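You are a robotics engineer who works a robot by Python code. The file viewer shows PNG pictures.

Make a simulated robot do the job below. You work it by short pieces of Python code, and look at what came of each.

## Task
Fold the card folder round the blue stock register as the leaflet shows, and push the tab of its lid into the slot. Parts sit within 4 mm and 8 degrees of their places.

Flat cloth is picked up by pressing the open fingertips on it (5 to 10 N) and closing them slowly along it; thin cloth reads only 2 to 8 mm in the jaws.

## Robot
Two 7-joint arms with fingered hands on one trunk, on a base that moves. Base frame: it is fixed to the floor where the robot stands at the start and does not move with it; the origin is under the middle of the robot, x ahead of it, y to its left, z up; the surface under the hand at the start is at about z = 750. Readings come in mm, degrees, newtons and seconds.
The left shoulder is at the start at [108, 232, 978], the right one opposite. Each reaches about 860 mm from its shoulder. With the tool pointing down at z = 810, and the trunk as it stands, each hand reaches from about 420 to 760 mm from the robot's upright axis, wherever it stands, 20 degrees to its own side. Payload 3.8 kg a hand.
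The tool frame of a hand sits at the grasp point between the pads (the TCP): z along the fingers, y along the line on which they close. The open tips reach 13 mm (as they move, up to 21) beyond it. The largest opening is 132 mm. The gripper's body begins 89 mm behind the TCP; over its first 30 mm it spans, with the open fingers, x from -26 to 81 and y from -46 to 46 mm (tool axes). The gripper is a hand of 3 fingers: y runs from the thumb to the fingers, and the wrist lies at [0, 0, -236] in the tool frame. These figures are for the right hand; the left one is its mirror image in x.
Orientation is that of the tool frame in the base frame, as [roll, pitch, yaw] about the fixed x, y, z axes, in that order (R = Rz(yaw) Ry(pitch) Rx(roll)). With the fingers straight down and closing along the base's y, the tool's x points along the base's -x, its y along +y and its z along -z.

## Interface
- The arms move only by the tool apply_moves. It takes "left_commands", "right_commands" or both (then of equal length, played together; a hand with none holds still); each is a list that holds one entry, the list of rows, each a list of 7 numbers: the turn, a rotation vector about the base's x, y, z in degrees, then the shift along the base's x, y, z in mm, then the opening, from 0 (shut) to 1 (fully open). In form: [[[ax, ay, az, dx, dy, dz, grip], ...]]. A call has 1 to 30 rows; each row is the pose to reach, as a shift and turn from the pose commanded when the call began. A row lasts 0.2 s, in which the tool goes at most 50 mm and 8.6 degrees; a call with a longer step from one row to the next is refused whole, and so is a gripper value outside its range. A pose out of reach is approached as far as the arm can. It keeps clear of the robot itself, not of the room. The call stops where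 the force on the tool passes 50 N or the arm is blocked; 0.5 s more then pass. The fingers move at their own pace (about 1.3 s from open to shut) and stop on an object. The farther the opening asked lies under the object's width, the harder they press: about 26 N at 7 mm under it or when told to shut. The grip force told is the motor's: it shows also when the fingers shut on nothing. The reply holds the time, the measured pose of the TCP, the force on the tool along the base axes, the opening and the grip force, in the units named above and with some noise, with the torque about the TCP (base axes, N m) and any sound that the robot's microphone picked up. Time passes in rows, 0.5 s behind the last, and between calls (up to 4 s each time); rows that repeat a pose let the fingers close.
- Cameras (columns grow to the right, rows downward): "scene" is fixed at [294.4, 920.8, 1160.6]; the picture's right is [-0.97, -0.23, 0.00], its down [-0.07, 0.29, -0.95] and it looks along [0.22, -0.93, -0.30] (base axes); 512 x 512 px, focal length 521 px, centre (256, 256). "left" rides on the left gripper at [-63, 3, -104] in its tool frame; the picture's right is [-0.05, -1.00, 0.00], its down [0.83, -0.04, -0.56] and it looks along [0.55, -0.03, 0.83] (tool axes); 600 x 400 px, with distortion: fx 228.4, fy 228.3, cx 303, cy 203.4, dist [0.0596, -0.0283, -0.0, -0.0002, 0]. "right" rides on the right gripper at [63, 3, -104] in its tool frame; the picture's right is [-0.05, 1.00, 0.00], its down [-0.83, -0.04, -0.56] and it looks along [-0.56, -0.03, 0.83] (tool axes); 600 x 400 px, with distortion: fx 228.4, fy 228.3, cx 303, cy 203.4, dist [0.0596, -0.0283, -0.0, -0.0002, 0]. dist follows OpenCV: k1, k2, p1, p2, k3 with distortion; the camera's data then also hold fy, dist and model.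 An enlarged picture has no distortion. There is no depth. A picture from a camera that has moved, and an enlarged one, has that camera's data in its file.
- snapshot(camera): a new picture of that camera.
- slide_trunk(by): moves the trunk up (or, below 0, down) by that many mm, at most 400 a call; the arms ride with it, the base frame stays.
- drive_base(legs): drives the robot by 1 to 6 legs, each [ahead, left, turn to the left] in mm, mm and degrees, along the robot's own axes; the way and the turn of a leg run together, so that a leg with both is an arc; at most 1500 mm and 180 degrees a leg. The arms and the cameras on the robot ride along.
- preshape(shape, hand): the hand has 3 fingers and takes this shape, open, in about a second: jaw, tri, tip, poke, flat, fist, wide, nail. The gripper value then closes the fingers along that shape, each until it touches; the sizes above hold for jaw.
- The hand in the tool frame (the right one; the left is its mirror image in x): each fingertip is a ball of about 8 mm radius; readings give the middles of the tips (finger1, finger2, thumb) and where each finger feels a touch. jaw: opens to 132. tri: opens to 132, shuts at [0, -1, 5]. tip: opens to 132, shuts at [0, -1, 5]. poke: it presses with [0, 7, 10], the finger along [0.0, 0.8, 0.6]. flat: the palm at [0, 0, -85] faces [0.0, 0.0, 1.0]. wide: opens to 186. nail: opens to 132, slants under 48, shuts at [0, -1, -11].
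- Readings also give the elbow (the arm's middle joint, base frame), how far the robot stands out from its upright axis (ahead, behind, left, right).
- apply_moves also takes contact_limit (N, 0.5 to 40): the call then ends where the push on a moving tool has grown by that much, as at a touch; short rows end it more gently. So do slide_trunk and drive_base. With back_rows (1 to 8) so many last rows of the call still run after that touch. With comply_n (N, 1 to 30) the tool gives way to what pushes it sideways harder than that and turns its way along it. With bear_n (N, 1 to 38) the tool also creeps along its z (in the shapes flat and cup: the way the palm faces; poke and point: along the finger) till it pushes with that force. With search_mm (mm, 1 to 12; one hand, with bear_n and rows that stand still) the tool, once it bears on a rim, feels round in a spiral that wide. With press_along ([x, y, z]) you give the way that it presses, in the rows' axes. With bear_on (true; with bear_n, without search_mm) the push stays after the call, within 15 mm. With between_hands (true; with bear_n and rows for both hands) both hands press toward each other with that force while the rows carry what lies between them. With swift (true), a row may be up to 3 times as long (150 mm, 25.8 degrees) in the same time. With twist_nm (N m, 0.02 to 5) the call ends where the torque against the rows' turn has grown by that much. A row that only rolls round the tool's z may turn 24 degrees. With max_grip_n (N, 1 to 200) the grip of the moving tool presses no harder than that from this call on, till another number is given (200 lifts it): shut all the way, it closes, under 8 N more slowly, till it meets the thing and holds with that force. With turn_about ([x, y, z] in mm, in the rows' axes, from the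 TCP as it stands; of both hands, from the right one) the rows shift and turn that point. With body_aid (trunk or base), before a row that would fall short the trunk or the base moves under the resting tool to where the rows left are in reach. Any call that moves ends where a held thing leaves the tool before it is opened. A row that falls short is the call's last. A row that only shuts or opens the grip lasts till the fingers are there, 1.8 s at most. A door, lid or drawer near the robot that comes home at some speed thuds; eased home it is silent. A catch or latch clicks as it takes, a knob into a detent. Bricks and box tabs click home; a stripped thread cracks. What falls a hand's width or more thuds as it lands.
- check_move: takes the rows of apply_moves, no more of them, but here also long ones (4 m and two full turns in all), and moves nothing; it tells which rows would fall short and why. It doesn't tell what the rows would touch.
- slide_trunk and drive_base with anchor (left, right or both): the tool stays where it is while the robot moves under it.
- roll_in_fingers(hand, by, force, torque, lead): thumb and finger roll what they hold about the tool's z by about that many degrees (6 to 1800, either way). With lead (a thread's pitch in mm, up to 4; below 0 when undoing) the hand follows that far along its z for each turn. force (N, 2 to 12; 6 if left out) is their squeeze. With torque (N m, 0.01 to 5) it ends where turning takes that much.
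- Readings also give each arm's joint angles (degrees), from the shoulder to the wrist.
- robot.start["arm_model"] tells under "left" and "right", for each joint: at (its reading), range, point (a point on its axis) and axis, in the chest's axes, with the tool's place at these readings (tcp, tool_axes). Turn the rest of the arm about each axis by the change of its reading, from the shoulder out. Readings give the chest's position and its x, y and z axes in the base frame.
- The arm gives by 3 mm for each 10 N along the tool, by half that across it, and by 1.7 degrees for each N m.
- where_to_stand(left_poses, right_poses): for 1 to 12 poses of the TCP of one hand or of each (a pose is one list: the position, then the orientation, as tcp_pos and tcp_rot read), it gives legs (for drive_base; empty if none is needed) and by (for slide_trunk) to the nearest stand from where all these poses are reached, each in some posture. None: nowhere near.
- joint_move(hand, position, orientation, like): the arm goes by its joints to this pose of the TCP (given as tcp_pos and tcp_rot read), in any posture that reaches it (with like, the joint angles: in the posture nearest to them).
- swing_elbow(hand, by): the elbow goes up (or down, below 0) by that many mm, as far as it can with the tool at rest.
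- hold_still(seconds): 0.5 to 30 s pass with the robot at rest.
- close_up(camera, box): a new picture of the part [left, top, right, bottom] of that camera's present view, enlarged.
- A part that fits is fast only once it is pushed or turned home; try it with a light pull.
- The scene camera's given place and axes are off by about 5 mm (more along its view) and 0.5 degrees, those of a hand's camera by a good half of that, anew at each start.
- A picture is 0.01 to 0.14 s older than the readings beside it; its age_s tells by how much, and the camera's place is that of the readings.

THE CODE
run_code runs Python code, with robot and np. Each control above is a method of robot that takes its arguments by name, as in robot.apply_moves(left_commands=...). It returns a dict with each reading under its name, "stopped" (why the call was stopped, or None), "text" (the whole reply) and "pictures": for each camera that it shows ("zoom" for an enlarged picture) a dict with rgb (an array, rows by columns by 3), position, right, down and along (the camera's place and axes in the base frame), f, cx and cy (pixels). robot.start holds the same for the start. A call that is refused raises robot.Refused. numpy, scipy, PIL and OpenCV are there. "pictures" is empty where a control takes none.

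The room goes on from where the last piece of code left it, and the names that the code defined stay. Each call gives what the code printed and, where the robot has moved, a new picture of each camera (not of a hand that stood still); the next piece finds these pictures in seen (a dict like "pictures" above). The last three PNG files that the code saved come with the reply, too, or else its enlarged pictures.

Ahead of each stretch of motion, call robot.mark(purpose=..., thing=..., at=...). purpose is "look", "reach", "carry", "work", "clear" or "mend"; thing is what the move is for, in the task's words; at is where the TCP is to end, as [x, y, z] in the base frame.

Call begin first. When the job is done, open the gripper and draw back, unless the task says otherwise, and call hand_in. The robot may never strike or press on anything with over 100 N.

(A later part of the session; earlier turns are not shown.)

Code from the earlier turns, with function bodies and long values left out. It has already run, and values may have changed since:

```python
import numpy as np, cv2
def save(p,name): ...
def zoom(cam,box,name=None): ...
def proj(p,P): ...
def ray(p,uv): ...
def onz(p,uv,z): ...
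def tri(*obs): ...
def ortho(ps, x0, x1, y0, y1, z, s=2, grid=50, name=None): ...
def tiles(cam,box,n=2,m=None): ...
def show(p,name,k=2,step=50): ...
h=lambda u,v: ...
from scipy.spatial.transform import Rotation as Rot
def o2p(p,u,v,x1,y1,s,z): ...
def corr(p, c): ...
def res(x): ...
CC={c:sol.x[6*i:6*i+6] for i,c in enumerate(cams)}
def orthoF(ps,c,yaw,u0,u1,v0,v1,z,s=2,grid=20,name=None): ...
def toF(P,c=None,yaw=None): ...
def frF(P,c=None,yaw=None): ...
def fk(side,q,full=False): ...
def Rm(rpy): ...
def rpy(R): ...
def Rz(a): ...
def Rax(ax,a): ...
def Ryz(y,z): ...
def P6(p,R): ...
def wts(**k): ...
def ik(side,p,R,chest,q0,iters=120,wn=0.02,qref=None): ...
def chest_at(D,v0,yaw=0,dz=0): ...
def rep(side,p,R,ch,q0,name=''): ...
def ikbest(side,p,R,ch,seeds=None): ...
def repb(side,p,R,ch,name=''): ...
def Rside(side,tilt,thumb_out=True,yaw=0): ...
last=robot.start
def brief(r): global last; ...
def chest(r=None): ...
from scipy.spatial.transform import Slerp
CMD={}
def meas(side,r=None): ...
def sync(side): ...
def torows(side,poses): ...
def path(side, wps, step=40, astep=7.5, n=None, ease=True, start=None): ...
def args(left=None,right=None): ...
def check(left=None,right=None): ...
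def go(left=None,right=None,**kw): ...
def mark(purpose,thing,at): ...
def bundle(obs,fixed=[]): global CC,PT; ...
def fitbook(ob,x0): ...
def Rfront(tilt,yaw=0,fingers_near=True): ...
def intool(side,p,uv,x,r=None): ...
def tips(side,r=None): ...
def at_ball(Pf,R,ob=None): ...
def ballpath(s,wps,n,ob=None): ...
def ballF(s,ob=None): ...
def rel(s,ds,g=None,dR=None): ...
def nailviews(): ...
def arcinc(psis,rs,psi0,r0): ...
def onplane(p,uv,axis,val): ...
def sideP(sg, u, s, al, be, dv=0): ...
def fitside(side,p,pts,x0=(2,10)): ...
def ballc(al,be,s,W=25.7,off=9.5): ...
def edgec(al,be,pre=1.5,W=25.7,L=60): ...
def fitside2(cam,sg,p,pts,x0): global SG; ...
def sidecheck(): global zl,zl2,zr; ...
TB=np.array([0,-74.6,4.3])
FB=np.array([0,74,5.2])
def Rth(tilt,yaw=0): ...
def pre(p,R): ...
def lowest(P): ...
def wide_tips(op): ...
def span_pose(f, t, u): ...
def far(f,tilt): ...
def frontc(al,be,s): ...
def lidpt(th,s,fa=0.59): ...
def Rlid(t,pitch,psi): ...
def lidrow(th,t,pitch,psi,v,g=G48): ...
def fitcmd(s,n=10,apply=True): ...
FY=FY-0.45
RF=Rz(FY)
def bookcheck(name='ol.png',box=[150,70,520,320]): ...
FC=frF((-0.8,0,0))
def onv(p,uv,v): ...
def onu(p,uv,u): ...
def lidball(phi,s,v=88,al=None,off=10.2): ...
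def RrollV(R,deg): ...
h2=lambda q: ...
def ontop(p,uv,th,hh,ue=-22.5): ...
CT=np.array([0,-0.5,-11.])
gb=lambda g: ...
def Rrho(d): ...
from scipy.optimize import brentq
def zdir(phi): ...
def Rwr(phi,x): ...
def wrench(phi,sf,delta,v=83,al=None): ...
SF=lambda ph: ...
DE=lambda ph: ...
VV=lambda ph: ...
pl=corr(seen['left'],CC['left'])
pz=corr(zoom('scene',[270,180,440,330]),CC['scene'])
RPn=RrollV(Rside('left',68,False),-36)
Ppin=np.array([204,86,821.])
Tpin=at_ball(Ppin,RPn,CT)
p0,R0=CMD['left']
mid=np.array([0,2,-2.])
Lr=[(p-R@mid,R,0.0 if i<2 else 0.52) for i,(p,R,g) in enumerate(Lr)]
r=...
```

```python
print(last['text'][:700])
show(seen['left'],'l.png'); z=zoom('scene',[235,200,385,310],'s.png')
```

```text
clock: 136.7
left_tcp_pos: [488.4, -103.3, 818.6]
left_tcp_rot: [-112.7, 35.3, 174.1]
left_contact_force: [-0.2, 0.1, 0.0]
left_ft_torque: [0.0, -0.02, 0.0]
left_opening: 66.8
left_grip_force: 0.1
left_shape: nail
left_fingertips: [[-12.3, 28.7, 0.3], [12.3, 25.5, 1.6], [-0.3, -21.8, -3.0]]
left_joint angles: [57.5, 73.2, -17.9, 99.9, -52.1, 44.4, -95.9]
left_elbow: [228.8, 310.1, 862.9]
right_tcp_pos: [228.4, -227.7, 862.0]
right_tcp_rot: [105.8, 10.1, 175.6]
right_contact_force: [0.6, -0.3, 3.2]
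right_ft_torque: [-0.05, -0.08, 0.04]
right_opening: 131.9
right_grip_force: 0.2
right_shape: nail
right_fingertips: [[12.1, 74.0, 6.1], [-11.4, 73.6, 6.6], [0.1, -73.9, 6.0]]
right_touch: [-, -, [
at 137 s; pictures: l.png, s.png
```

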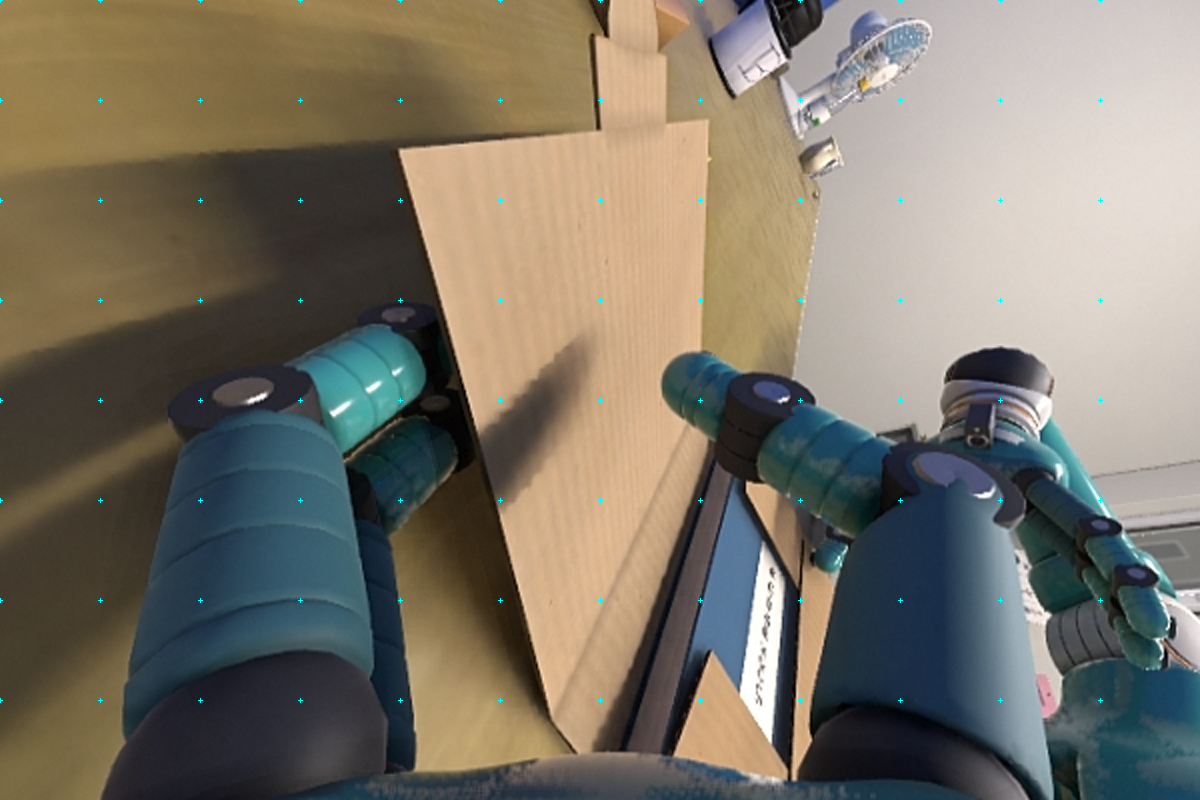

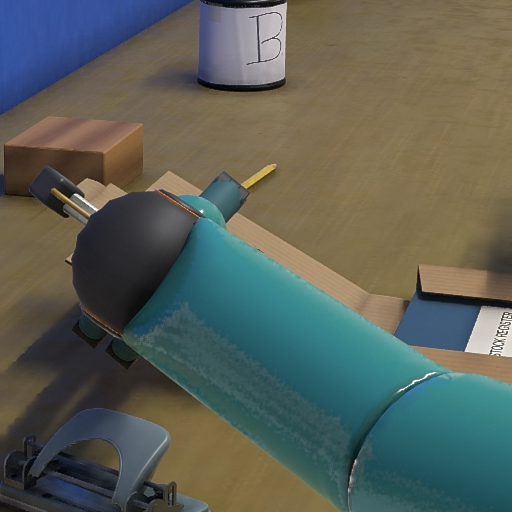

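```python
pl=corr(seen['left'],CC['left']); pz=corr(zoom('scene',[235,200,385,310]),CC['scene'])
for n,q in [('tip',(400,150)),('mid',(480,440)),('crease',(552,718))]: print(n,onv(pl,h2(q),111))
X,e=tri((pl,h2((708,120))),(pz,(168,171))); print('tip R',toF(X).round(1),e)
print('S tipR',onv(pz,(168,171),-110),'crease R',onv(pz,(369,294),-110),'tip L',onv(pz,(66,260),111))
```

```text
tip [261.9 111.  830.7]
mid [215.5 111.  806.6]
crease [116.9 111.  755.3]
tip R [ 261.9 -109.4  829.5] [0.1, 0.1]
S tipR [ 262.  -110.   829.3] crease R [ 113.9 -110.   752.6] tip L [261.5 111.  829.3]
at 137 s; pictures: 328_zoom.png
```

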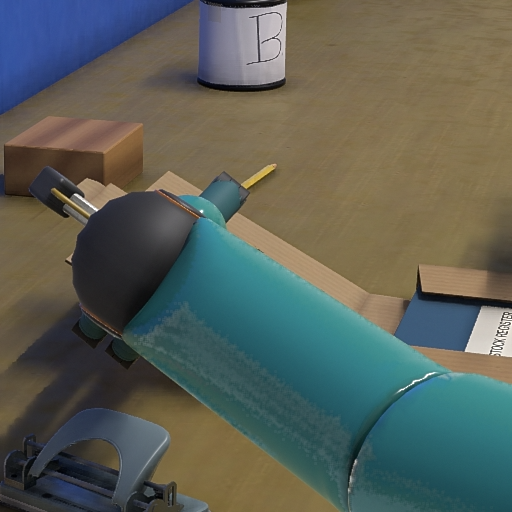

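```python
RPn=RrollV(Rside('left',68,False),-27.5)
Ppin=np.array([236,86,816.2]); Tpin=at_ball(Ppin,RPn,CT)
Lr=path('left',[(Tpin,RPn,0.6)],n=4,start=(CMD['left'][0],CMD['left'][1],0.6))
Lr+=[(Tpin,RPn,0.6),(Tpin,RPn,0.0),(Tpin,RPn,0.0)]
r=check(left=Lr)
mark('reach','lid',Tpin)
r=go(left=Lr,max_grip_n=20)
print(tips('left'),tips('right'),'elbow',toF(last['left_elbow']).round(0))
```

```text
CHECK every row is in reach
left fingertips at the last pose, as now bent (base frame): [[543.0, -98.0, 795.0], [520.0, -98.0, 786.0], [509.0, -111.0, 831.0]]
t 141.5 stopped: None
  l F [236.8  74.4 813. ] rot [-112.4, 27.1, 174.0] f [-0.3, 0.1, -0.2] tq [-0.2, -0.02, -0.11] op 0.0 g 20.0 q [66, 70, -23, 89, -51, 53, -92] tips [[-11.7, 4.9, -10.7], [11.6, 5.1, -10.5], [-0.3, -12.1, -12.5]]
  r F [-40.6 -72.6 862.1] rot [105.8, 9.9, 175.6] f [-0.1, -0.1, 5.9] tq [-0.06, -0.06, 0.01] op 131.4 g 0.0 q [83, 81, -52, 132, -36, 29, 105] tips [[12.1, 74.0, 6.1], [-11.4, 73.6, 6.6], [-0.2, -74.6, 3.9]]
  > left_mean force: [0.01, -0.01, -0.19]
  > left_touch: [[-11.7, -0.1, -13.4], [12.1, -0.8, -13.3], [-2.4, -6.4, -3.0]]
  > right_mean force: [0.73, -0.17, 4.36]
  > right_touch: [-, -, [4.9, -81.8, 11.2]]
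  > left joints allow a turn about the tool's z of: [90.0, -330.0]
[[247.6  86.  817.9]
 [226.9  86.1 807.1]
 [229.9  81.4 827.3]] [[-64.9 -47.  928.5]
 [-41.7 -46.2 932.1]
 [-27.6 -88.9 790.4]] elbow [-61. 438. 860.]
at 142 s; pictures: scene, left
```

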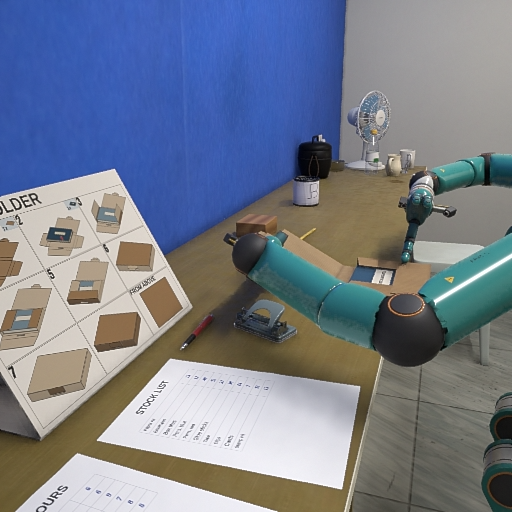

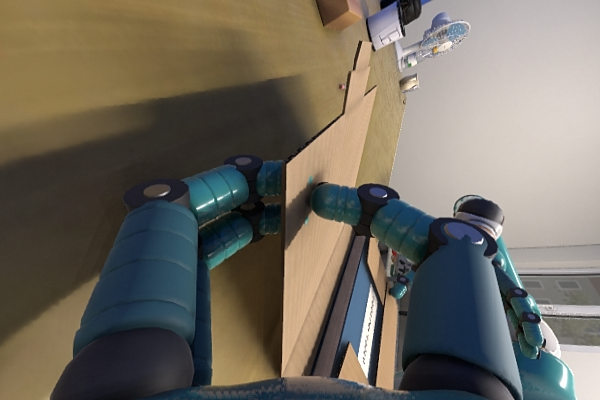

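```python
fr=np.array([0.05,0.17,0.35,0.55,0.75,0.9,0.98,1.0])
p0,R0=CMD['left']; c0=p0+R0@CT
Lr=[]
for f in fr:
    R=RrollV(R0,-7*min(1,f*2.5)); Lr.append((c0+RF@np.array([60*f,28*f,8*f])-R@CT,R,0.0))
Rr=rel('right',[(59*max(0,f-0.02)/0.98,28*f,0.6) for f in fr])
r=check(left=Lr,right=Rr)
mark('mend','card folder',Lr[-1][0])
r=go(left=Lr,right=Rr)
print(tips('left'),tips('right'),'elbow',toF(last['left_elbow']).round(0))
z=zoom('scene',[200,190,420,330],'s.png')
```

```text
CHECK every row is in reach
left fingertips at the last pose, as now bent (base frame): [[593.0, -73.0, 827.0], [574.0, -71.0, 813.0], [574.0, -76.0, 834.0]]
right fingertips at the last pose, as now bent (base frame): [[267.0, -177.0, 928.0], [291.0, -179.0, 932.0], [300.0, -222.0, 790.0]]
t 143.6 stopped: None
  l F [296.7 102.9 819.8] rot [-112.2, 33.9, 174.5] f [-2.2, -1.0, -0.8] tq [-0.17, 0.15, -0.12] op 0.0 g 19.8 q [73, 64, -22, 72, -52, 61, -104] tips [[-12.2, 4.5, -10.1], [11.9, 4.4, -10.2], [-0.3, -12.1, -12.5]]
  r F [ 18.8 -44.6 862.6] rot [105.8, 9.9, 175.6] f [-0.8, -0.2, 2.7] tq [-0.08, -0.03, 0.0] op 132.0 g 0.0 q [91, 71, -57, 121, -40, 32, 109] tips [[12.1, 74.0, 6.1], [-11.4, 73.6, 6.6], [-0.2, -74.6, 3.9]]
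  > left_touch: [[-11.9, 0.4, -11.4], [10.6, -0.5, -12.4], [5.3, -6.1, -2.8]]
  > right_touch: [-, -, [5.2, -81.8, 10.1]]
  > left joints allow a turn about the tool's z of: [70.0, -330.0]
  > right joints allow a turn about the tool's z of: [150.0, -300.0]
[[307.  113.9 826.3]
 [287.  114.  813. ]
 [288.1 109.9 833.2]] [[ -5.5 -19.  929. ]
 [ 17.7 -18.3 932.6]
 [ 31.8 -61.  790.9]] elbow [-34. 411. 861.]
at 144 s; pictures: scene, right, left, s.png
```

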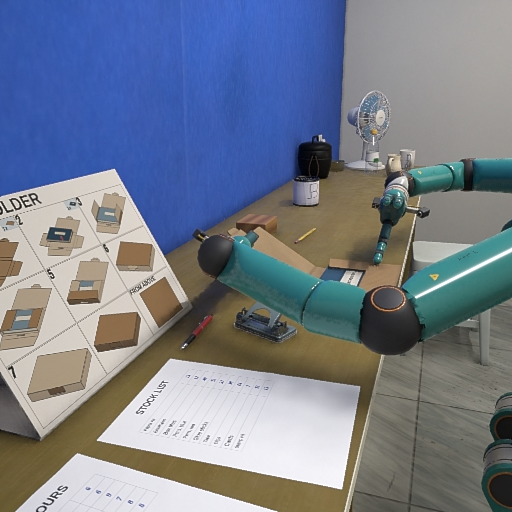

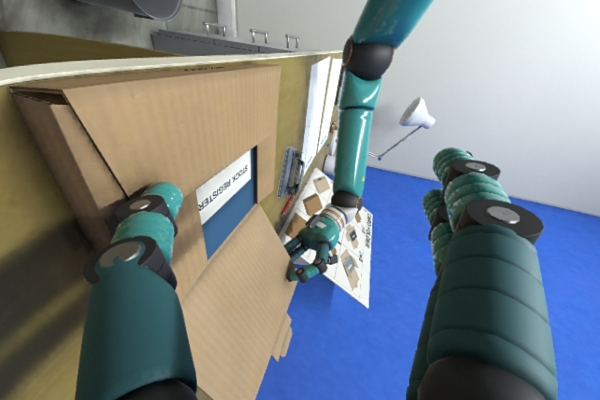

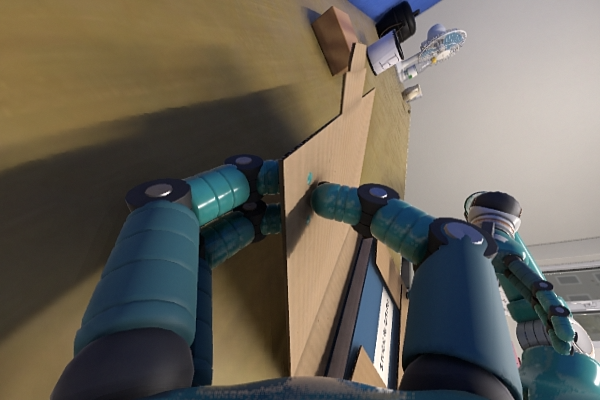

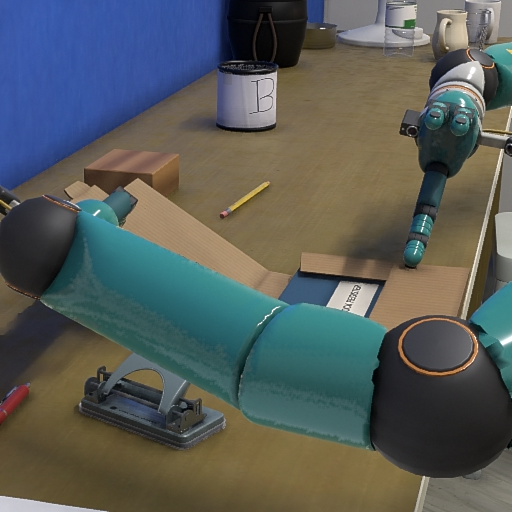

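```python
pr=corr(zoom('right',[0,30,330,250],'r.png'),CC['right']); pz=corr(zoom('scene',[300,235,420,315],'s.png'),CC['scene'])
c=orthoF(corr(seen['right'],CC['right']),FC,FY,-50,170,-110,170,779.0,s=3,name='ob.png')
```

```text
at 144 s; pictures: r.png, s.png, ob.png
```

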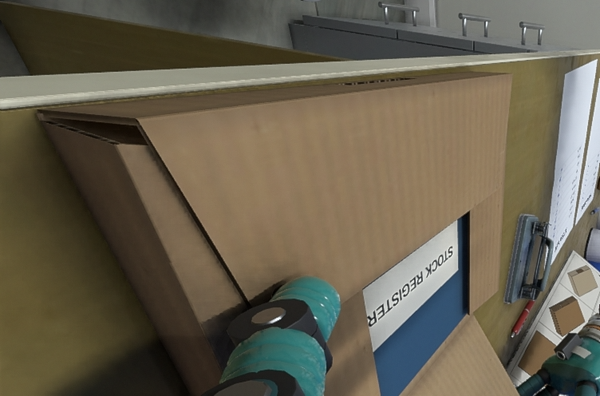

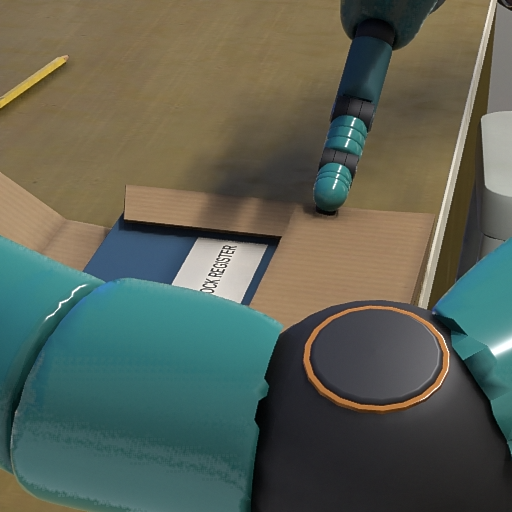

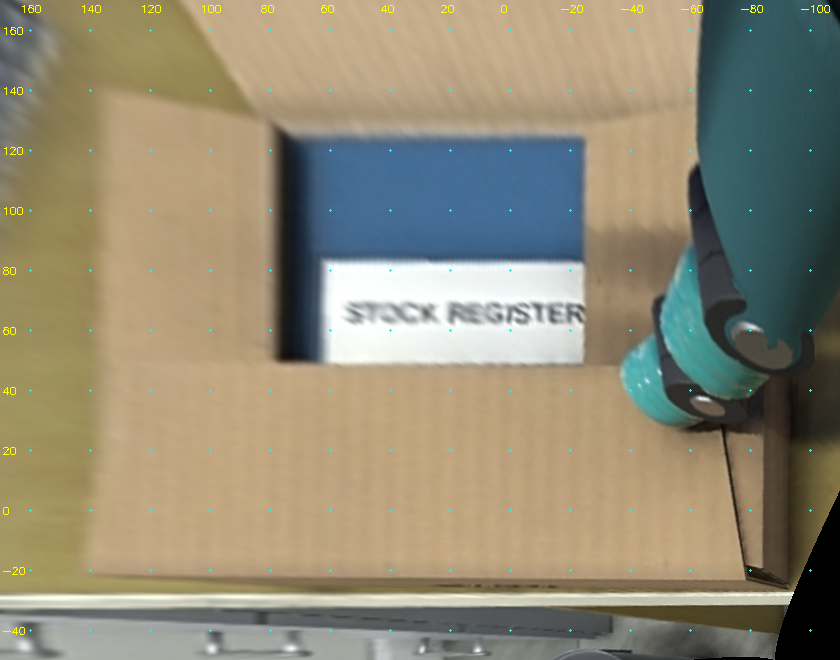

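```python
import time
print('front bottom R',toF(onz(pr,(38,112),750.0)).round(1),'flap hinge R',toF(onz(pr,(138,118),779)).round(1),'L',toF(onz(pr,(511,73),779)).round(1))
print('R wall top front',toF(onz(pr,(118,144),776.3)).round(1))
print('scene: lid crease R',toF(onz(pz,(63,220),754)).round(1),'back crease R',toF(onz(pz,(112,227),752.2)).round(1),'flap hinge R',toF(onz(pz,(433,214),780.7)).round(1),'R wall top back',toF(onz(pz,(126,186),778)).round(1))
for n,a,b in [('flap hinge R',(138,118),(433,214)),('R flap/front flap',(363,289),(281,237))]:
    X,e=tri((pr,a),(pz,b)); print(n,toF(X).round(1),e)
print('table edge',[toF(onz(pr,q,749.4)).round(1).tolist() for q in [(10,109),(300,83),(590,54)]])
```

```text
front bottom R [-20.  -78.7 750. ] flap hinge R [-23.3 -78.3 779. ] L [-21.9 139.5 779. ]
R wall top front [-18.5 -82.1 776.3]
scene: lid crease R [176.6 -80.8 754. ] back crease R [149.2 -83.  752.2] flap hinge R [-22.1 -76.5 780.7] R wall top back [141.7 -79.7 778. ]
flap hinge R [-22.7 -78.7 779.8] [0.8, 0.8]
R flap/front flap [ 49.5 -22.7 777.8] [0.2, 0.2]
table edge [[-20.9, -82.4, 749.4], [-20.9, -3.2, 749.4], [-24.5, 551.2, 749.4]]
at 144 s; pictures: none, as the robot has not moved
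```

```python
FC=frF((62.7,30.5,0)); FC[2]=0; FY-=0.37; RF=Rz(FY)
RL=Rside('left',70,False)
print(ballF('right',TB),tips('right'),tips('left'))
p0,R0=CMD['left']
sl=Slerp([0,1],Rot.from_matrix([R0,RL]))
def lidball2(phi,s,v,ob,R,off=10.0):
    al=min(90,np.interp(phi,[30,63,120,180],[6,24,60,90]))
    a,f=np.radians(al),np.radians(phi)
    b=np.array([82.4+30.7*np.cos(a)+s*np.cos(f)+off*np.sin(f),v,749.6+30.7*np.sin(a)+s*np.sin(f)-off*np.cos(f)])
    return at_ball(b,R,ob+np.array([12,0,0]))
plan=[(31.5,126,0.10,0.0),(33,126,0.25,0.03),(37,125,0.40,0.12),(43,125,0.55,0.28),(51,124,0.70,0.48),(61,123,0.85,0.68),(73,122,1,0.86),(86,121,1,0.97),(99,120,1,1),(112,119,1,1),(125,119,1,1),(137,120,1,1),(148,122,1,1),(157,124,1,1),(162.5,126,1,1),(164.5,127,1,1)]
Lr=[]
for i,(ph,s,g,f) in enumerate(plan):
    R=sl(f).as_matrix(); ob=gb(g); ob[2]=np.interp(g,[0,0.345,1],[-11,-11,5.2])
    P=lidball2(ph,s,np.interp(ph,[30,60,165],[84,86,83]),ob,R)
    P=P+np.array([0,0,-7*np.clip(2*np.cos(np.radians(ph)),0,1)*np.clip((g-0.4)/0.6,0,1)])
    Lr.append((P,R,g))
for P,R,g in Lr: print(toF(P).round(0),g,toF(P+R@(gb(g)+[12,0,0])).round(0),toF(P+R@(gb(g)*[1,-1,1])).round(0))
Rr=rel('right',[(1.5*f,-3.5*f,-0.3) for f in np.clip(np.arange(1,len(Lr)+1)/4,0,1)])
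r=check(left=Lr,right=Rr)
```

```text
[-31.12137726 -89.70284208 788.9       ] [[-67.9 -50.  929. ]
 [-44.7 -49.1 932.6]
 [-30.3 -91.7 790.9]] [[243.8  85.  826.3]
 [223.7  85.  813. ]
 [224.9  80.9 833.2]]
[230.  68. 825.] 0.1 [226.  84. 811.] [220.  73. 840.]
[224.  65. 836.] 0.25 [224.  84. 814.] [209.  66. 859.]
[216.  63. 851.] 0.4 [219.  82. 821.] [199.  58. 879.]
[205.  63. 873.] 0.55 [213.  71. 828.] [190.  39. 907.]
[194.  64. 897.] 0.7 [199.  74. 841.] [179.  35. 942.]
[179.  65. 921.] 0.85 [180.  80. 857.] [168.  34. 978.]
[160.  65. 947.] 1 [154.  86. 875.] [ 155.   34. 1014.]
[136.  65. 959.] 1 [125.  85. 888.] [ 134.   34. 1027.]
[107.  64. 963.] 1 [ 95.  85. 892.] [ 107.   34. 1031.]
[ 77.  64. 960.] 1 [ 65.  85. 889.] [  77.   34. 1028.]
[ 49.  64. 951.] 1 [ 37.  84. 880.] [  49.   34. 1019.]
[ 25.  63. 939.] 1 [ 13.  84. 867.] [  25.   33. 1006.]
[  5.  63. 924.] 1 [ -7.  83. 852.] [  5.  33. 991.]
[-10.  63. 909.] 1 [-22.  83. 837.] [-10.  33. 976.]
[-18.  63. 899.] 1 [-30.  83. 827.] [-18.  32. 966.]
[-21.  63. 895.] 1 [-33.  83. 824.] [-21.  32. 963.]
CHECK every row is in reach
left fingertips at the last pose, as now bent (base frame): [[339.0, -61.0, 894.0], [315.0, -58.0, 895.0], [326.0, -63.0, 910.0]]
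right fingertips at the last pose, as now bent (base frame): [[269.0, -181.0, 927.0], [292.0, -182.0, 931.0], [301.0, -225.0, 789.0]]
at 144 s; pictures: scene
```

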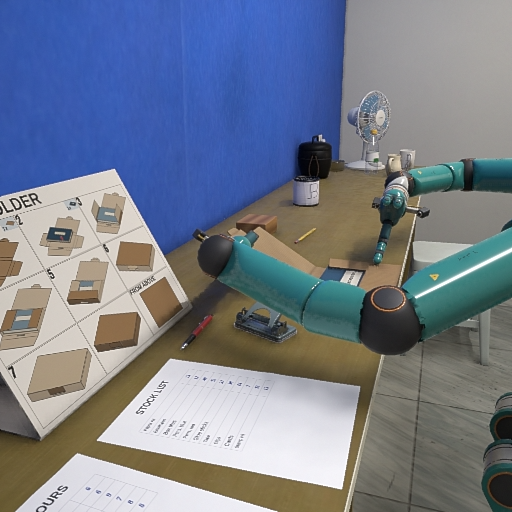

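```python
mark('work','lid',Lr[-1][0])
r=go(left=Lr,right=Rr)
print(tips('left'),tips('right'),'elbow',toF(last['left_elbow']).round(0))
z=zoom('scene',[290,200,440,330],'s.png')
```

```text
t 147.3 stopped: None
  l F [-20.5  64.  898.4] rot [-110.3, 0.2, 174.1] f [4.4, 2.4, 8.4] tq [0.23, -0.24, -0.08] op 130.1 g 0.1 q [20, 95, 18, 123, -27, 46, -66] tips [[-12.1, 74.4, 4.8], [12.1, 66.4, 7.1], [-0.2, -74.5, 3.8]]
  r F [-42.5 -78.4 863.4] rot [105.8, 9.7, 175.7] f [-1.1, -0.1, 3.5] tq [-0.03, 0.05, -0.02] op 131.3 g 0.1 q [91, 71, -56, 120, -40, 33, 108] tips [[12.1, 74.0, 6.1], [-11.4, 73.6, 6.6], [0.2, -75.9, 3.5]]
  > left_touch: [-, [15.7, 73.6, 13.8], -]
  > right_touch: [-, -, [4.5, -82.1, 11.3]]
  > left joints allow a turn about the tool's z of: [140.0, -260.0]
  > right joints allow a turn about the tool's z of: [150.0, -300.0]
[[ -8.1  85.3 827. ]
 [-32.3  80.4 833.6]
 [-20.6  34.6 967. ]] [[-66.8 -52.9 929.9]
 [-43.6 -52.  933.4]
 [-29.8 -95.3 790.4]] elbow [-238.  490.  971.]
at 147 s; pictures: scene, left, s.png
```

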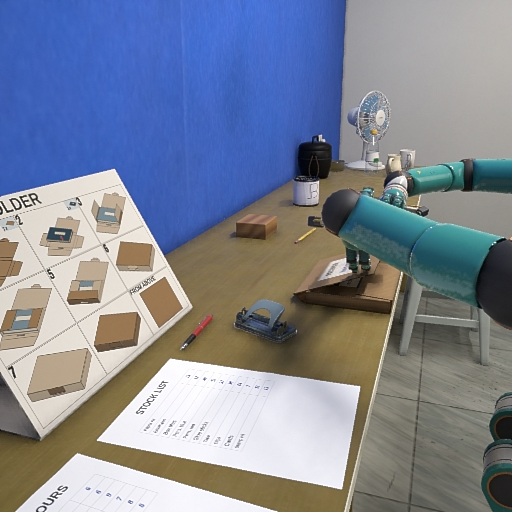

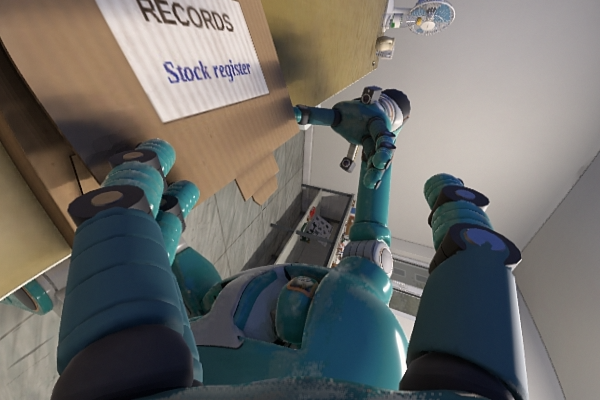

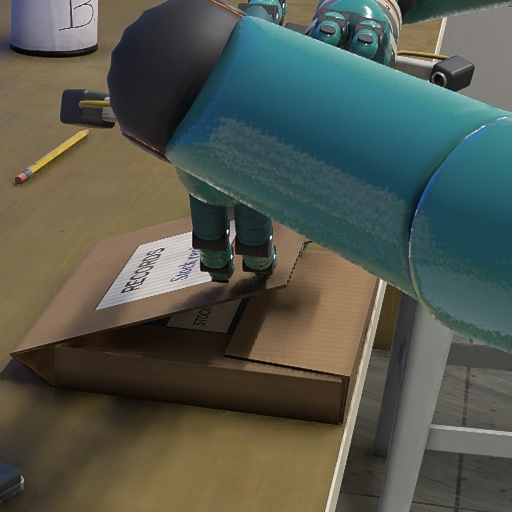

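```python
pz=corr(zoom('scene',[290,200,440,330]),CC['scene'])
for n,q in [('C',(10,355)),('back crease',(53,387)),('wall top back',(57,345)),('lid tip',(287,285)),('front bottom',(341,423)),('front top',(348,379))]: print(n,onv(pz,q,111.5))
z=zoom('scene',[288,268,338,318],'s.png'); show(seen['left'],'l.png'); show(robot.snapshot(camera='right')['pictures']['right'],'r.png')
```

```text
C [106.1 111.5 769. ]
back crease [ 79.9 111.5 752.5]
wall top back [ 78.2 111.5 778.9]
lid tip [-48.9 111.5 830.5]
front bottom [-83.3 111.5 753.9]
front top [-85.1 111.5 780.3]
at 147 s; pictures: s.png, l.png, r.png
```

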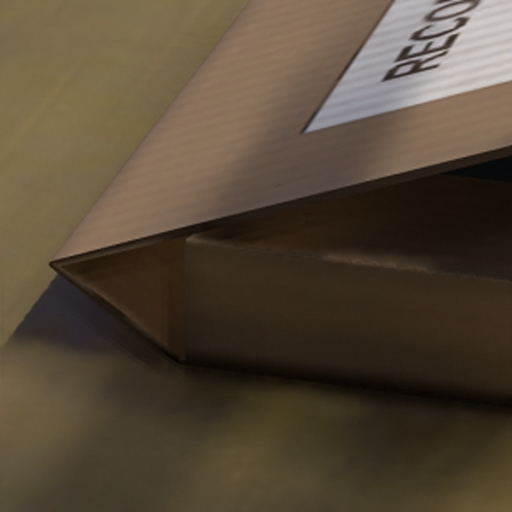

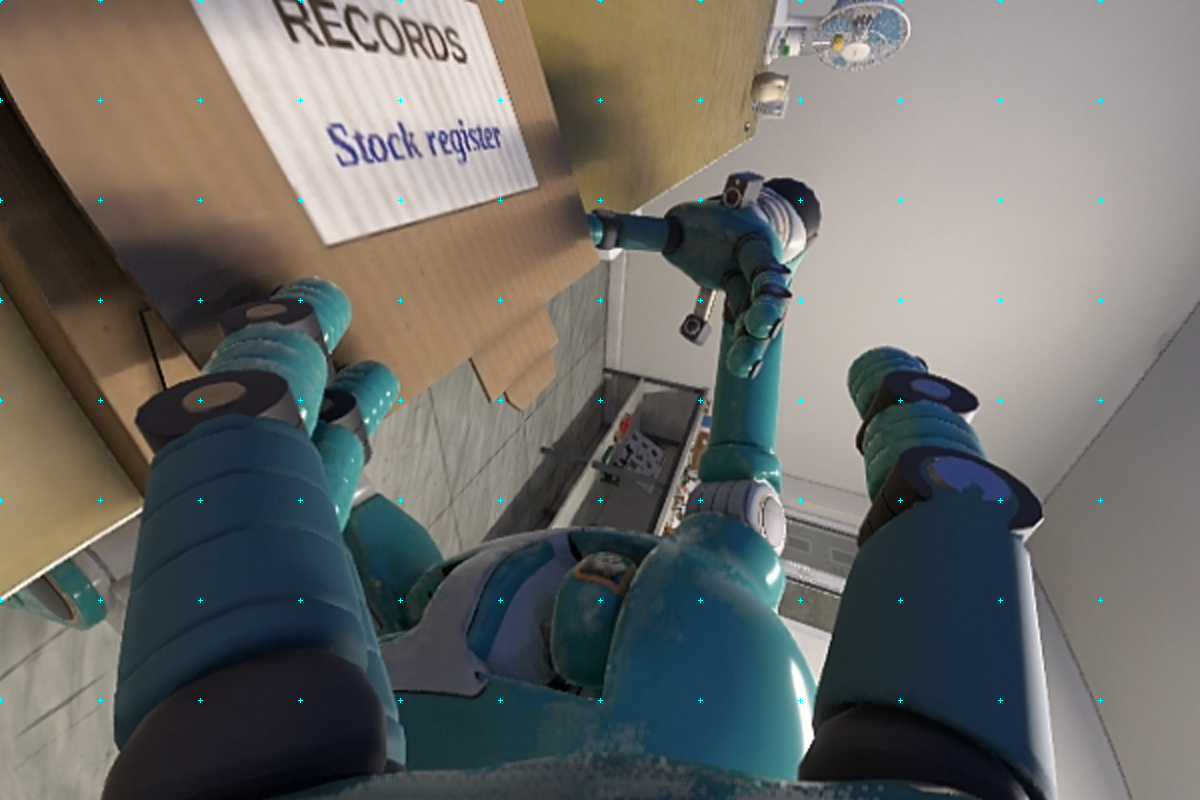

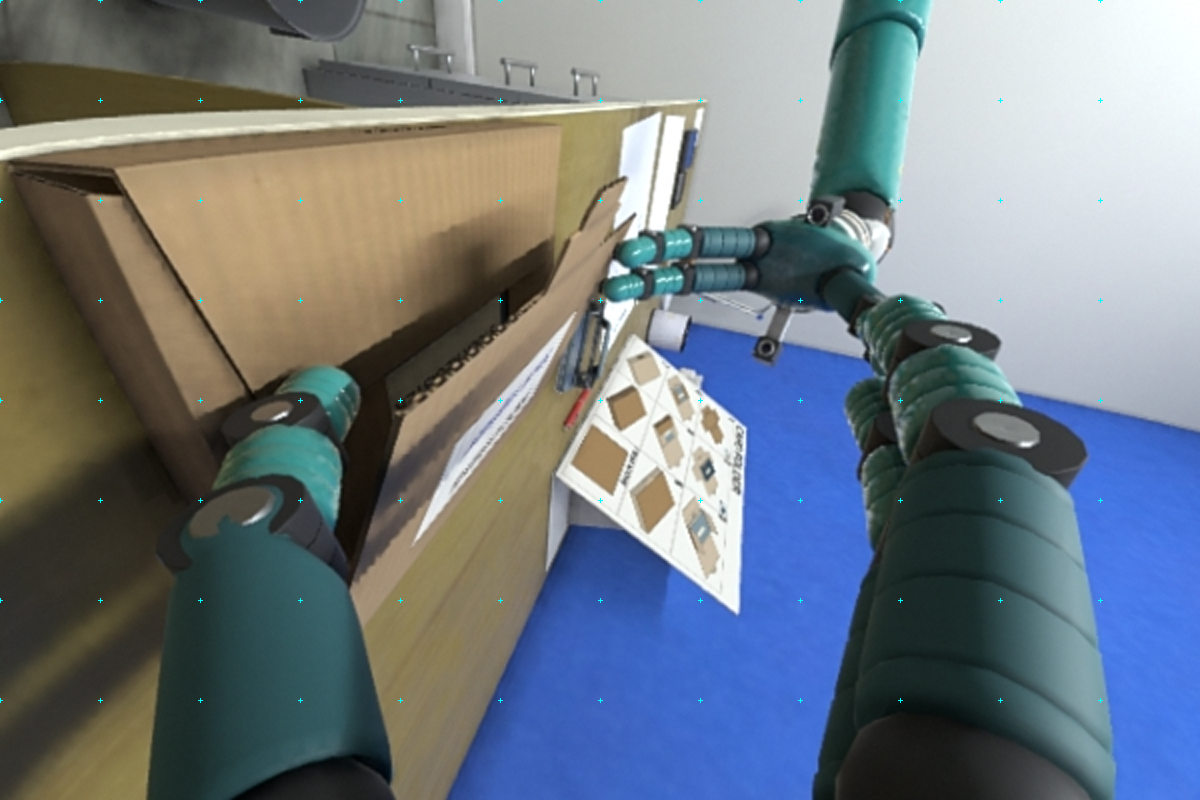

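```python
def Rb(p,t=6):
    p,t=np.radians(p),np.radians(t); y=np.array([-np.cos(p),0,np.sin(p)]); z=np.array([-np.sin(p)*np.cos(t),-np.sin(t),-np.cos(p)*np.cos(t)])
    return RF@np.stack([np.cross(y,z),y,z],1)
def backpose(tb,al,phi,v=12,extra=0,t=6):
    a,f=np.radians(al),np.radians(phi); C=np.array([82.4+30.7*np.cos(a),0,749.6+30.7*np.sin(a)]); n=np.array([np.sin(f),0,-np.cos(f)])
    tbF=np.array([tb[0],v,tb[1]])
    g=lambda p:(tbF+RF.T@Rb(p,t)@(FB-TB)-C)@n-(9.6-extra)
    p=brentq(g,-5,60); R=Rb(p,t); return at_ball(tbF,R,TB),R,1.0,p
fitcmd('left',n=6)
P1,R1,_,p1=backpose((126,761),26,149); print(p1,toF(P1+R1@FB))
p0,R0=CMD['left']; b0=toF(p0+R0@FB); print(b0)
sl=Slerp([0,1],Rot.from_matrix([R0,Rb(p1-12)])); print(np.degrees(Rot.from_matrix(Rb(p1-12)@R0.T).magnitude()))
b1=toF(P1+R1@FB)
W=[(frF((-16,83,838)),sl(0.04).as_matrix(),1.0),(frF((-8,62,846)),sl(0.35).as_matrix(),1.0),(frF((-4,30,843)),sl(0.75).as_matrix(),1.0),(frF(b1+[1,1,1]),sl(1.0).as_matrix(),1.0),(frF(b1),R1,1.0)]
Lr=[(p-R@FB,R,g) for p,R,g in path('left',W,step=20,astep=7.8,start=(p0+R0@FB,R0,1.0))]
for P,R,g in Lr: print(toF(P+np.array([[-12,74,5],[12,74,5],[0,-74.6,4.3],[0,0,-236],[-81,0,-104]])@R.T).round(0).astype(int).tolist())
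L2=[backpose(tb,al,ph)[:3] for tb,al,ph in [((119,761),26,149),((111,767),45,153),((101,771),65,158),((93.5,772),80,162),((88.5,773),91,164.5)]]
r=check(left=Lr+L2+[backpose((88.5,773),91,180,extra=4)[:3]])
```

```text
left cmd-meas [-0.72 -2.06 -3.45 -0.03  1.67 -3.51] rms 0.37
32.54808517544388 [2.57528883e-01 1.19059244e+01 8.40193384e+02]
[-21.46780484  82.40946543 823.67206705]
119.48582893697595
[[-6, 83, 834], [-29, 83, 835], [-11, 29, 973], [-2, 279, 992], [72, 154, 939]]
[[-3, 83, 839], [-26, 82, 842], [5, 20, 974], [0, 269, 1010], [78, 153, 943]]
[[-1, 81, 841], [-24, 78, 845], [22, 9, 969], [2, 254, 1024], [82, 149, 943]]
[[1, 77, 842], [-22, 72, 848], [39, -1, 962], [6, 237, 1037], [87, 144, 943]]
[[2, 73, 842], [-20, 66, 849], [54, -11, 953], [11, 218, 1048], [90, 139, 941]]
[[2, 68, 842], [-18, 59, 850], [69, -19, 942], [17, 199, 1057], [93, 134, 939]]
[[2, 65, 841], [-17, 53, 851], [83, -24, 930], [25, 181, 1065], [96, 130, 937]]
[[2, 61, 841], [-16, 47, 851], [95, -27, 916], [34, 162, 1070], [98, 126, 934]]
[[1, 57, 840], [-14, 41, 850], [107, -29, 902], [45, 144, 1073], [100, 122, 930]]
[[1, 53, 840], [-13, 35, 850], [117, -29, 887], [56, 126, 1075], [102, 119, 927]]
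[[1, 48, 839], [-11, 29, 849], [125, -28, 871], [69, 109, 1075], [103, 116, 924]]
[[0, 44, 839], [-9, 24, 848], [132, -24, 856], [82, 93, 1073], [104, 113, 921]]
[[0, 40, 839], [-7, 18, 847], [137, -19, 841], [96, 79, 1069], [104, 111, 918]]
[[0, 35, 839], [-5, 13, 846], [140, -13, 826], [111, 65, 1064], [105, 108, 915]]
[[1, 30, 840], [-2, 7, 845], [143, -6, 813], [127, 53, 1057], [106, 106, 913]]
[[1, 27, 840], [0, 3, 844], [143, 3, 800], [142, 43, 1048], [106, 104, 911]]
[[1, 25, 840], [2, 1, 842], [140, 13, 788], [158, 38, 1037], [107, 105, 907]]
[[0, 24, 840], [1, 0, 842], [131, 12, 770], [181, 37, 1015], [114, 104, 892]]
[[0, 24, 839], [1, 0, 841], [126, 12, 761], [192, 37, 1003], [117, 104, 885]]
CHECK every row is in reach
left fingertips at the last pose, as now bent (base frame): [[283.0, -104.0, 785.0], [288.0, -129.0, 784.0], [430.0, -131.0, 773.0]]
at 147 s; pictures: scene
```

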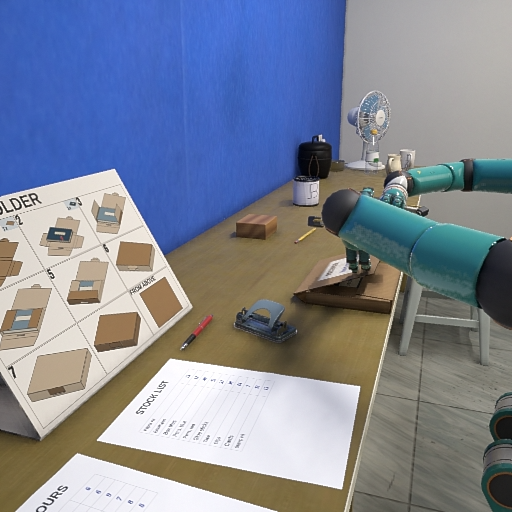

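```python
W[0]=(frF((-13,83,837)),sl(0.04).as_matrix(),1.0); W[1]=(frF((-4,62,844)),sl(0.35).as_matrix(),1.0)
Lr=[(p-R@FB,R,g) for p,R,g in path('left',W,step=20,astep=8.0,start=(p0+R0@FB,R0,1.0))]
n=len(Lr); Rr=rel('right',[(0,0,-4*f) for f in np.clip((np.arange(n)-(n-5))/3,0,1)])
r=check(left=Lr,right=Rr)
mark('reach','back wall',Lr[-1][0])
r=go(left=Lr,right=Rr)
print(tips('left'),tips('right'),'elbow',toF(last['left_elbow']).round(0))
z=zoom('scene',[270,210,410,330],'s.png')
```

```text
CHECK every row is in reach
left fingertips at the last pose, as now bent (base frame): [[342.0, -110.0, 839.0], [346.0, -135.0, 836.0], [467.0, -134.0, 761.0]]
right fingertips at the last pose, as now bent (base frame): [[269.0, -181.0, 923.0], [292.0, -182.0, 927.0], [301.0, -225.0, 784.0]]
t 151.8 stopped: None
  l F [ 65.1  12.4 805.3] rot [147.1, -2.2, -94.3] f [1.0, -0.5, 0.2] tq [0.0, 0.03, 0.0] op 131.9 g 0.1 q [119, 52, -74, 68, -59, 109, 58] tips [[-12.1, 74.4, 4.8], [12.4, 74.0, 6.7], [-0.2, -74.5, 3.8]]
  r F [-42.7 -79.3 859.5] rot [106.1, 10.2, 175.5] f [1.4, -2.8, 8.3] tq [-0.28, -0.15, 0.0] op 131.8 g 0.0 q [91, 71, -57, 120, -40, 32, 108] tips [[12.1, 74.0, 6.1], [-11.4, 73.6, 6.6], [0.5, -71.4, 5.8]]
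  > left_touch: [[-12.2, 74.2, 13.7], -, -]
  > right_touch: [-, -, [4.3, -80.2, 12.7]]
  > left joints allow a turn about the tool's z of: [230.0, -120.0]
  > right joints allow a turn about the tool's z of: [150.0, -300.0]
[[-3.000e-01  2.420e+01  8.412e+02]
 [-3.000e-01 -3.000e-01  8.403e+02]
 [ 1.256e+02  1.250e+01  7.617e+02]] [[-67.5 -53.4 925.7]
 [-44.3 -52.6 929.3]
 [-30.5 -93.2 790.3]] elbow [-15. 239. 992.]
at 152 s; pictures: scene, left, s.png
```

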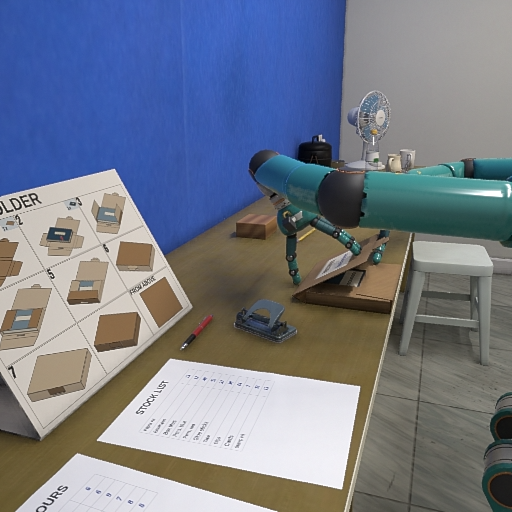

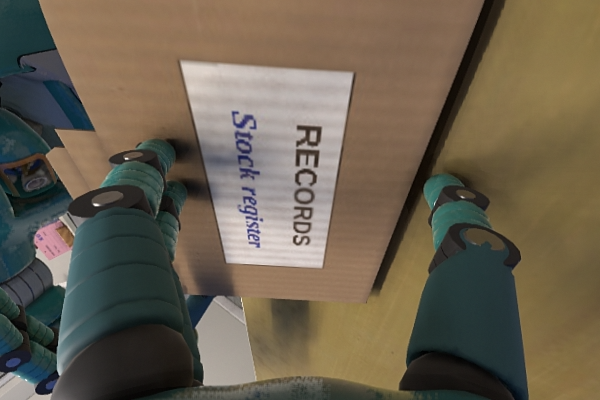

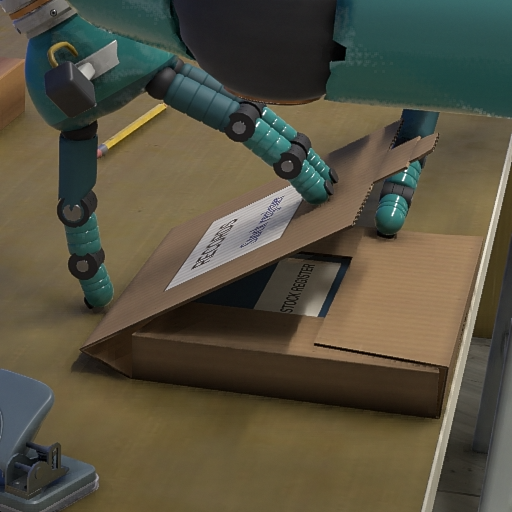

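```python
pz=corr(zoom('scene',[270,210,410,330]),CC['scene'])
for n,q in [('C',(81,350)),('back crease',(129,378)),('lid tip',(354,225)),('front bottom',(440,417))]: print(n,onv(pz,q,111.5))
L2=[backpose(tb,al,ph)[:3] for tb,al,ph in [((122,761),28,149),((116,763),34,150.5),((109,767.5),48,154),((101,771),65,158),((94,772),80,161.5),((90,773),89,163.5),((88.5,773),91,164)]]
L2+=[L2[-1]]
mark('work','back wall',L2[-1][0])
r=go(left=L2)
print(tips('left'),tips('right'),'elbow',toF(last['left_elbow']).round(0))
pz=corr(zoom('scene',[285,220,415,330],'s.png'),CC['scene'])
```

```text
C [107.7 111.5 765.1]
back crease [ 80.4 111.5 752.4]
lid tip [-34.2 111.5 852.3]
front bottom [-84.1 111.5 753.7]
t 154.1 stopped: None
  l F [ 23.7  11.5 807.1] rot [159.0, -2.6, -94.5] f [7.2, 0.8, 6.7] tq [-0.02, -0.57, -0.07] op 130.6 g 0.0 q [123, 63, -77, 94, -61, 95, 70] tips [[-11.6, 73.7, 5.4], [12.5, 74.2, 5.0], [-0.2, -74.5, 3.8]]
  r F [-43.  -77.9 859.4] rot [105.9, 9.5, 175.7] f [-1.8, -0.8, 9.6] tq [-0.15, 0.13, -0.02] op 131.1 g 0.1 q [91, 71, -57, 120, -40, 32, 108] tips [[12.1, 74.0, 6.1], [-11.4, 73.6, 6.6], [-0.4, -71.9, 5.1]]
  > left_touch: [[-12.1, 74.1, 11.7], [11.1, 74.4, 11.4], [-0.6, -74.7, 11.1]]
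  > right_touch: [-, -, [4.3, -80.2, 11.7]]
  > left joints allow a turn about the tool's z of: [250.0, -110.0]
[[-47.3  22.5 827.9]
 [-47.1  -1.5 829.6]
 [ 91.9  11.9 776.9]] [[-67.1 -52.4 925.9]
 [-43.9 -51.4 929.3]
 [-30.6 -92.4 789.9]] elbow [ -31.  289. 1025.]
at 154 s; pictures: scene, left, s.png
```

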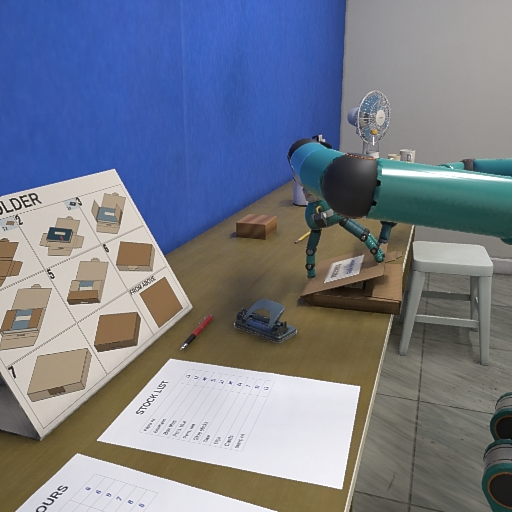

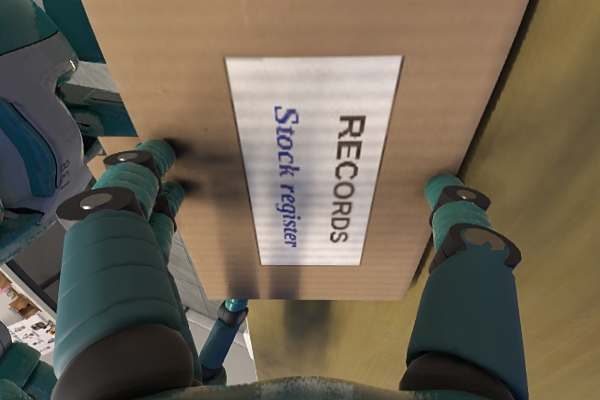

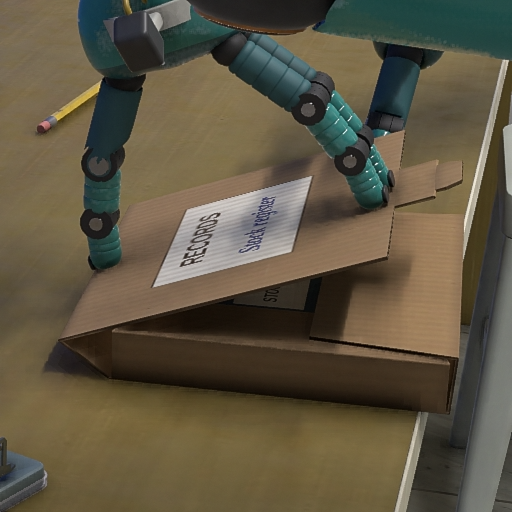

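```python
for n,q in [('C',(61,340)),('back crease',(110,378)),('wall top back',(113,330)),('lid tip',(387,258)),('front bottom',(447,411)),('front top',(457,358)),('flap free corner',(311,337))]: print(n,onv(pz,q,111.5 if 'free' not in n else 100))
pr=corr(zoom('right',[0,30,330,250],'r.png'),CC['right'])
z=zoom('scene',[292,268,342,318],'s.png')
```

```text
C [ 90.6 111.5 766.1]
back crease [ 64.8 111.5 749. ]
wall top back [ 64.1 111.5 775. ]
lid tip [-65.8 111.5 828.6]
front bottom [-98.9 111.5 755.3]
front top [-101.3  111.5  782.8]
flap free corner [-31.6 100.  779.7]
at 154 s; pictures: r.png, s.png
```

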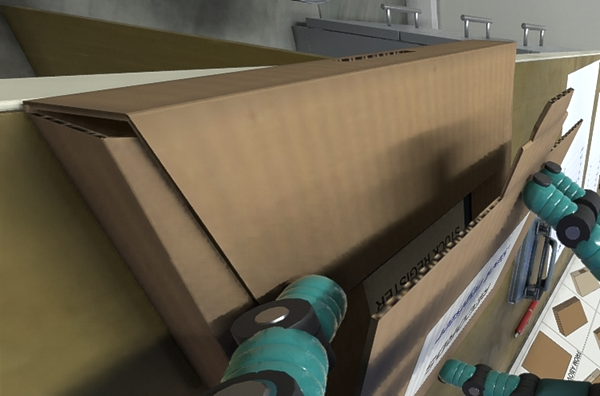

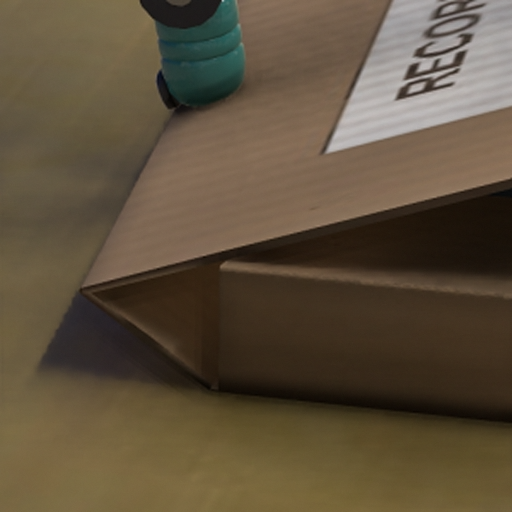

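```python
pz=corr(zoom('scene',[285,220,415,330]),CC['scene'])
A=toF(onz(pr,(23,103),750.0)); print('front bottom R',A.round(1))
B=toF(onz(pr,(127,112),779.3)); C_=toF(onz(pr,(514,42),779.3)); print('hinge',B.round(1),C_.round(1),np.degrees(np.arctan2(-(C_-B)[0],(C_-B)[1])))
D=toF(onz(pz,(110,378),752.4)); E=toF(onz(pz,(447,411),753.6)); print('L bottom',D.round(1),E.round(1),np.degrees(np.arctan2((D-E)[1],(D-E)[0])))
print('scene hinge',toF(onz(pz,(457,358),780.5)).round(1),toF(onz(pz,(463,214),780.5)).round(1))
```

```text
front bottom R [ -85.2 -116.2  750. ]
hinge [ -87.8 -116.3  779.3] [-102.9   97.5  779.3] 4.02498218373518
L bottom [ 63.  119.2 752.4] [-98.7 107.6 753.6] 4.096188613637668
scene hinge [-101.   105.8  780.5] [ -85.8 -115.   780.5]
at 154 s; pictures: 364_zoom.png
```

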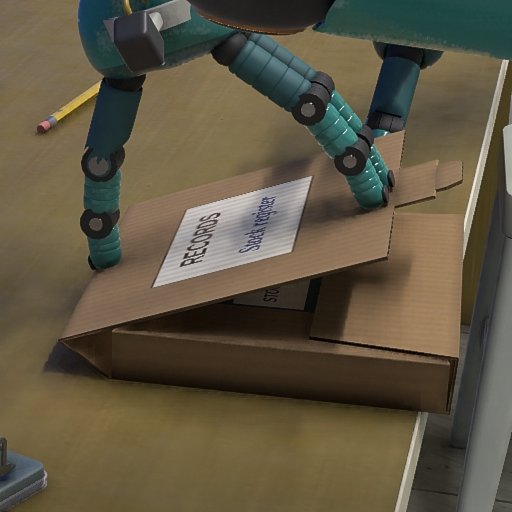

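```python
FC=frF((-9.6,1.5,0)); FC[2]=0; FY+=4.05; RF=Rz(FY)
fitcmd('left',n=6); print(ballF('left',TB),ballF('left',FB),tips('right'))
def Rb2(p,t,yaw): return RF@Rz(yaw)@RF.T@Rb(p,t)
for t,yaw in [(6,0),(20,0),(20,-12),(30,-12),(30,0)]:
    R=Rb2(39,t,yaw); P=at_ball((124,-52,759.5),R,TB)
    r=robot.check_move(**args([(P,R,1.0)],None)); print(t,yaw,toF(P+np.array([[-12,74,5],[12,74,5],[0,0,-236],[-81,0,-104]])@R.T).round(0).astype(int).tolist(),r['text'][:200].split('\n')[0])
```

```text
left cmd-meas [-2.85  1.68 -1.95  1.34  1.29 -0.99] rms 0.48
[ 98.18490558   4.10113434 772.75095718] [-39.16572756  14.40793414 828.53037501] [[-61.2 -49.7 925.9]
 [-37.9 -50.4 929.3]
 [-27.6 -92.2 789.9]]
6 0 [[7, -40, 852], [9, -64, 853], [216, -27, 992], [128, 40, 884]] every row is in reach
20 0 [[6, -41, 849], [11, -64, 856], [208, 30, 982], [113, 61, 864]] every row is in reach
20 -12 [[10, -17, 849], [11, -40, 856], [223, 11, 982], [136, 61, 864]] every row is in reach
30 -12 [[9, -17, 848], [12, -39, 857], [220, 50, 968], [126, 75, 848]] every row is in reach
30 0 [[4, -42, 848], [12, -63, 857], [197, 68, 968], [100, 72, 848]] every row is in reach
at 154 s; pictures: scene
```

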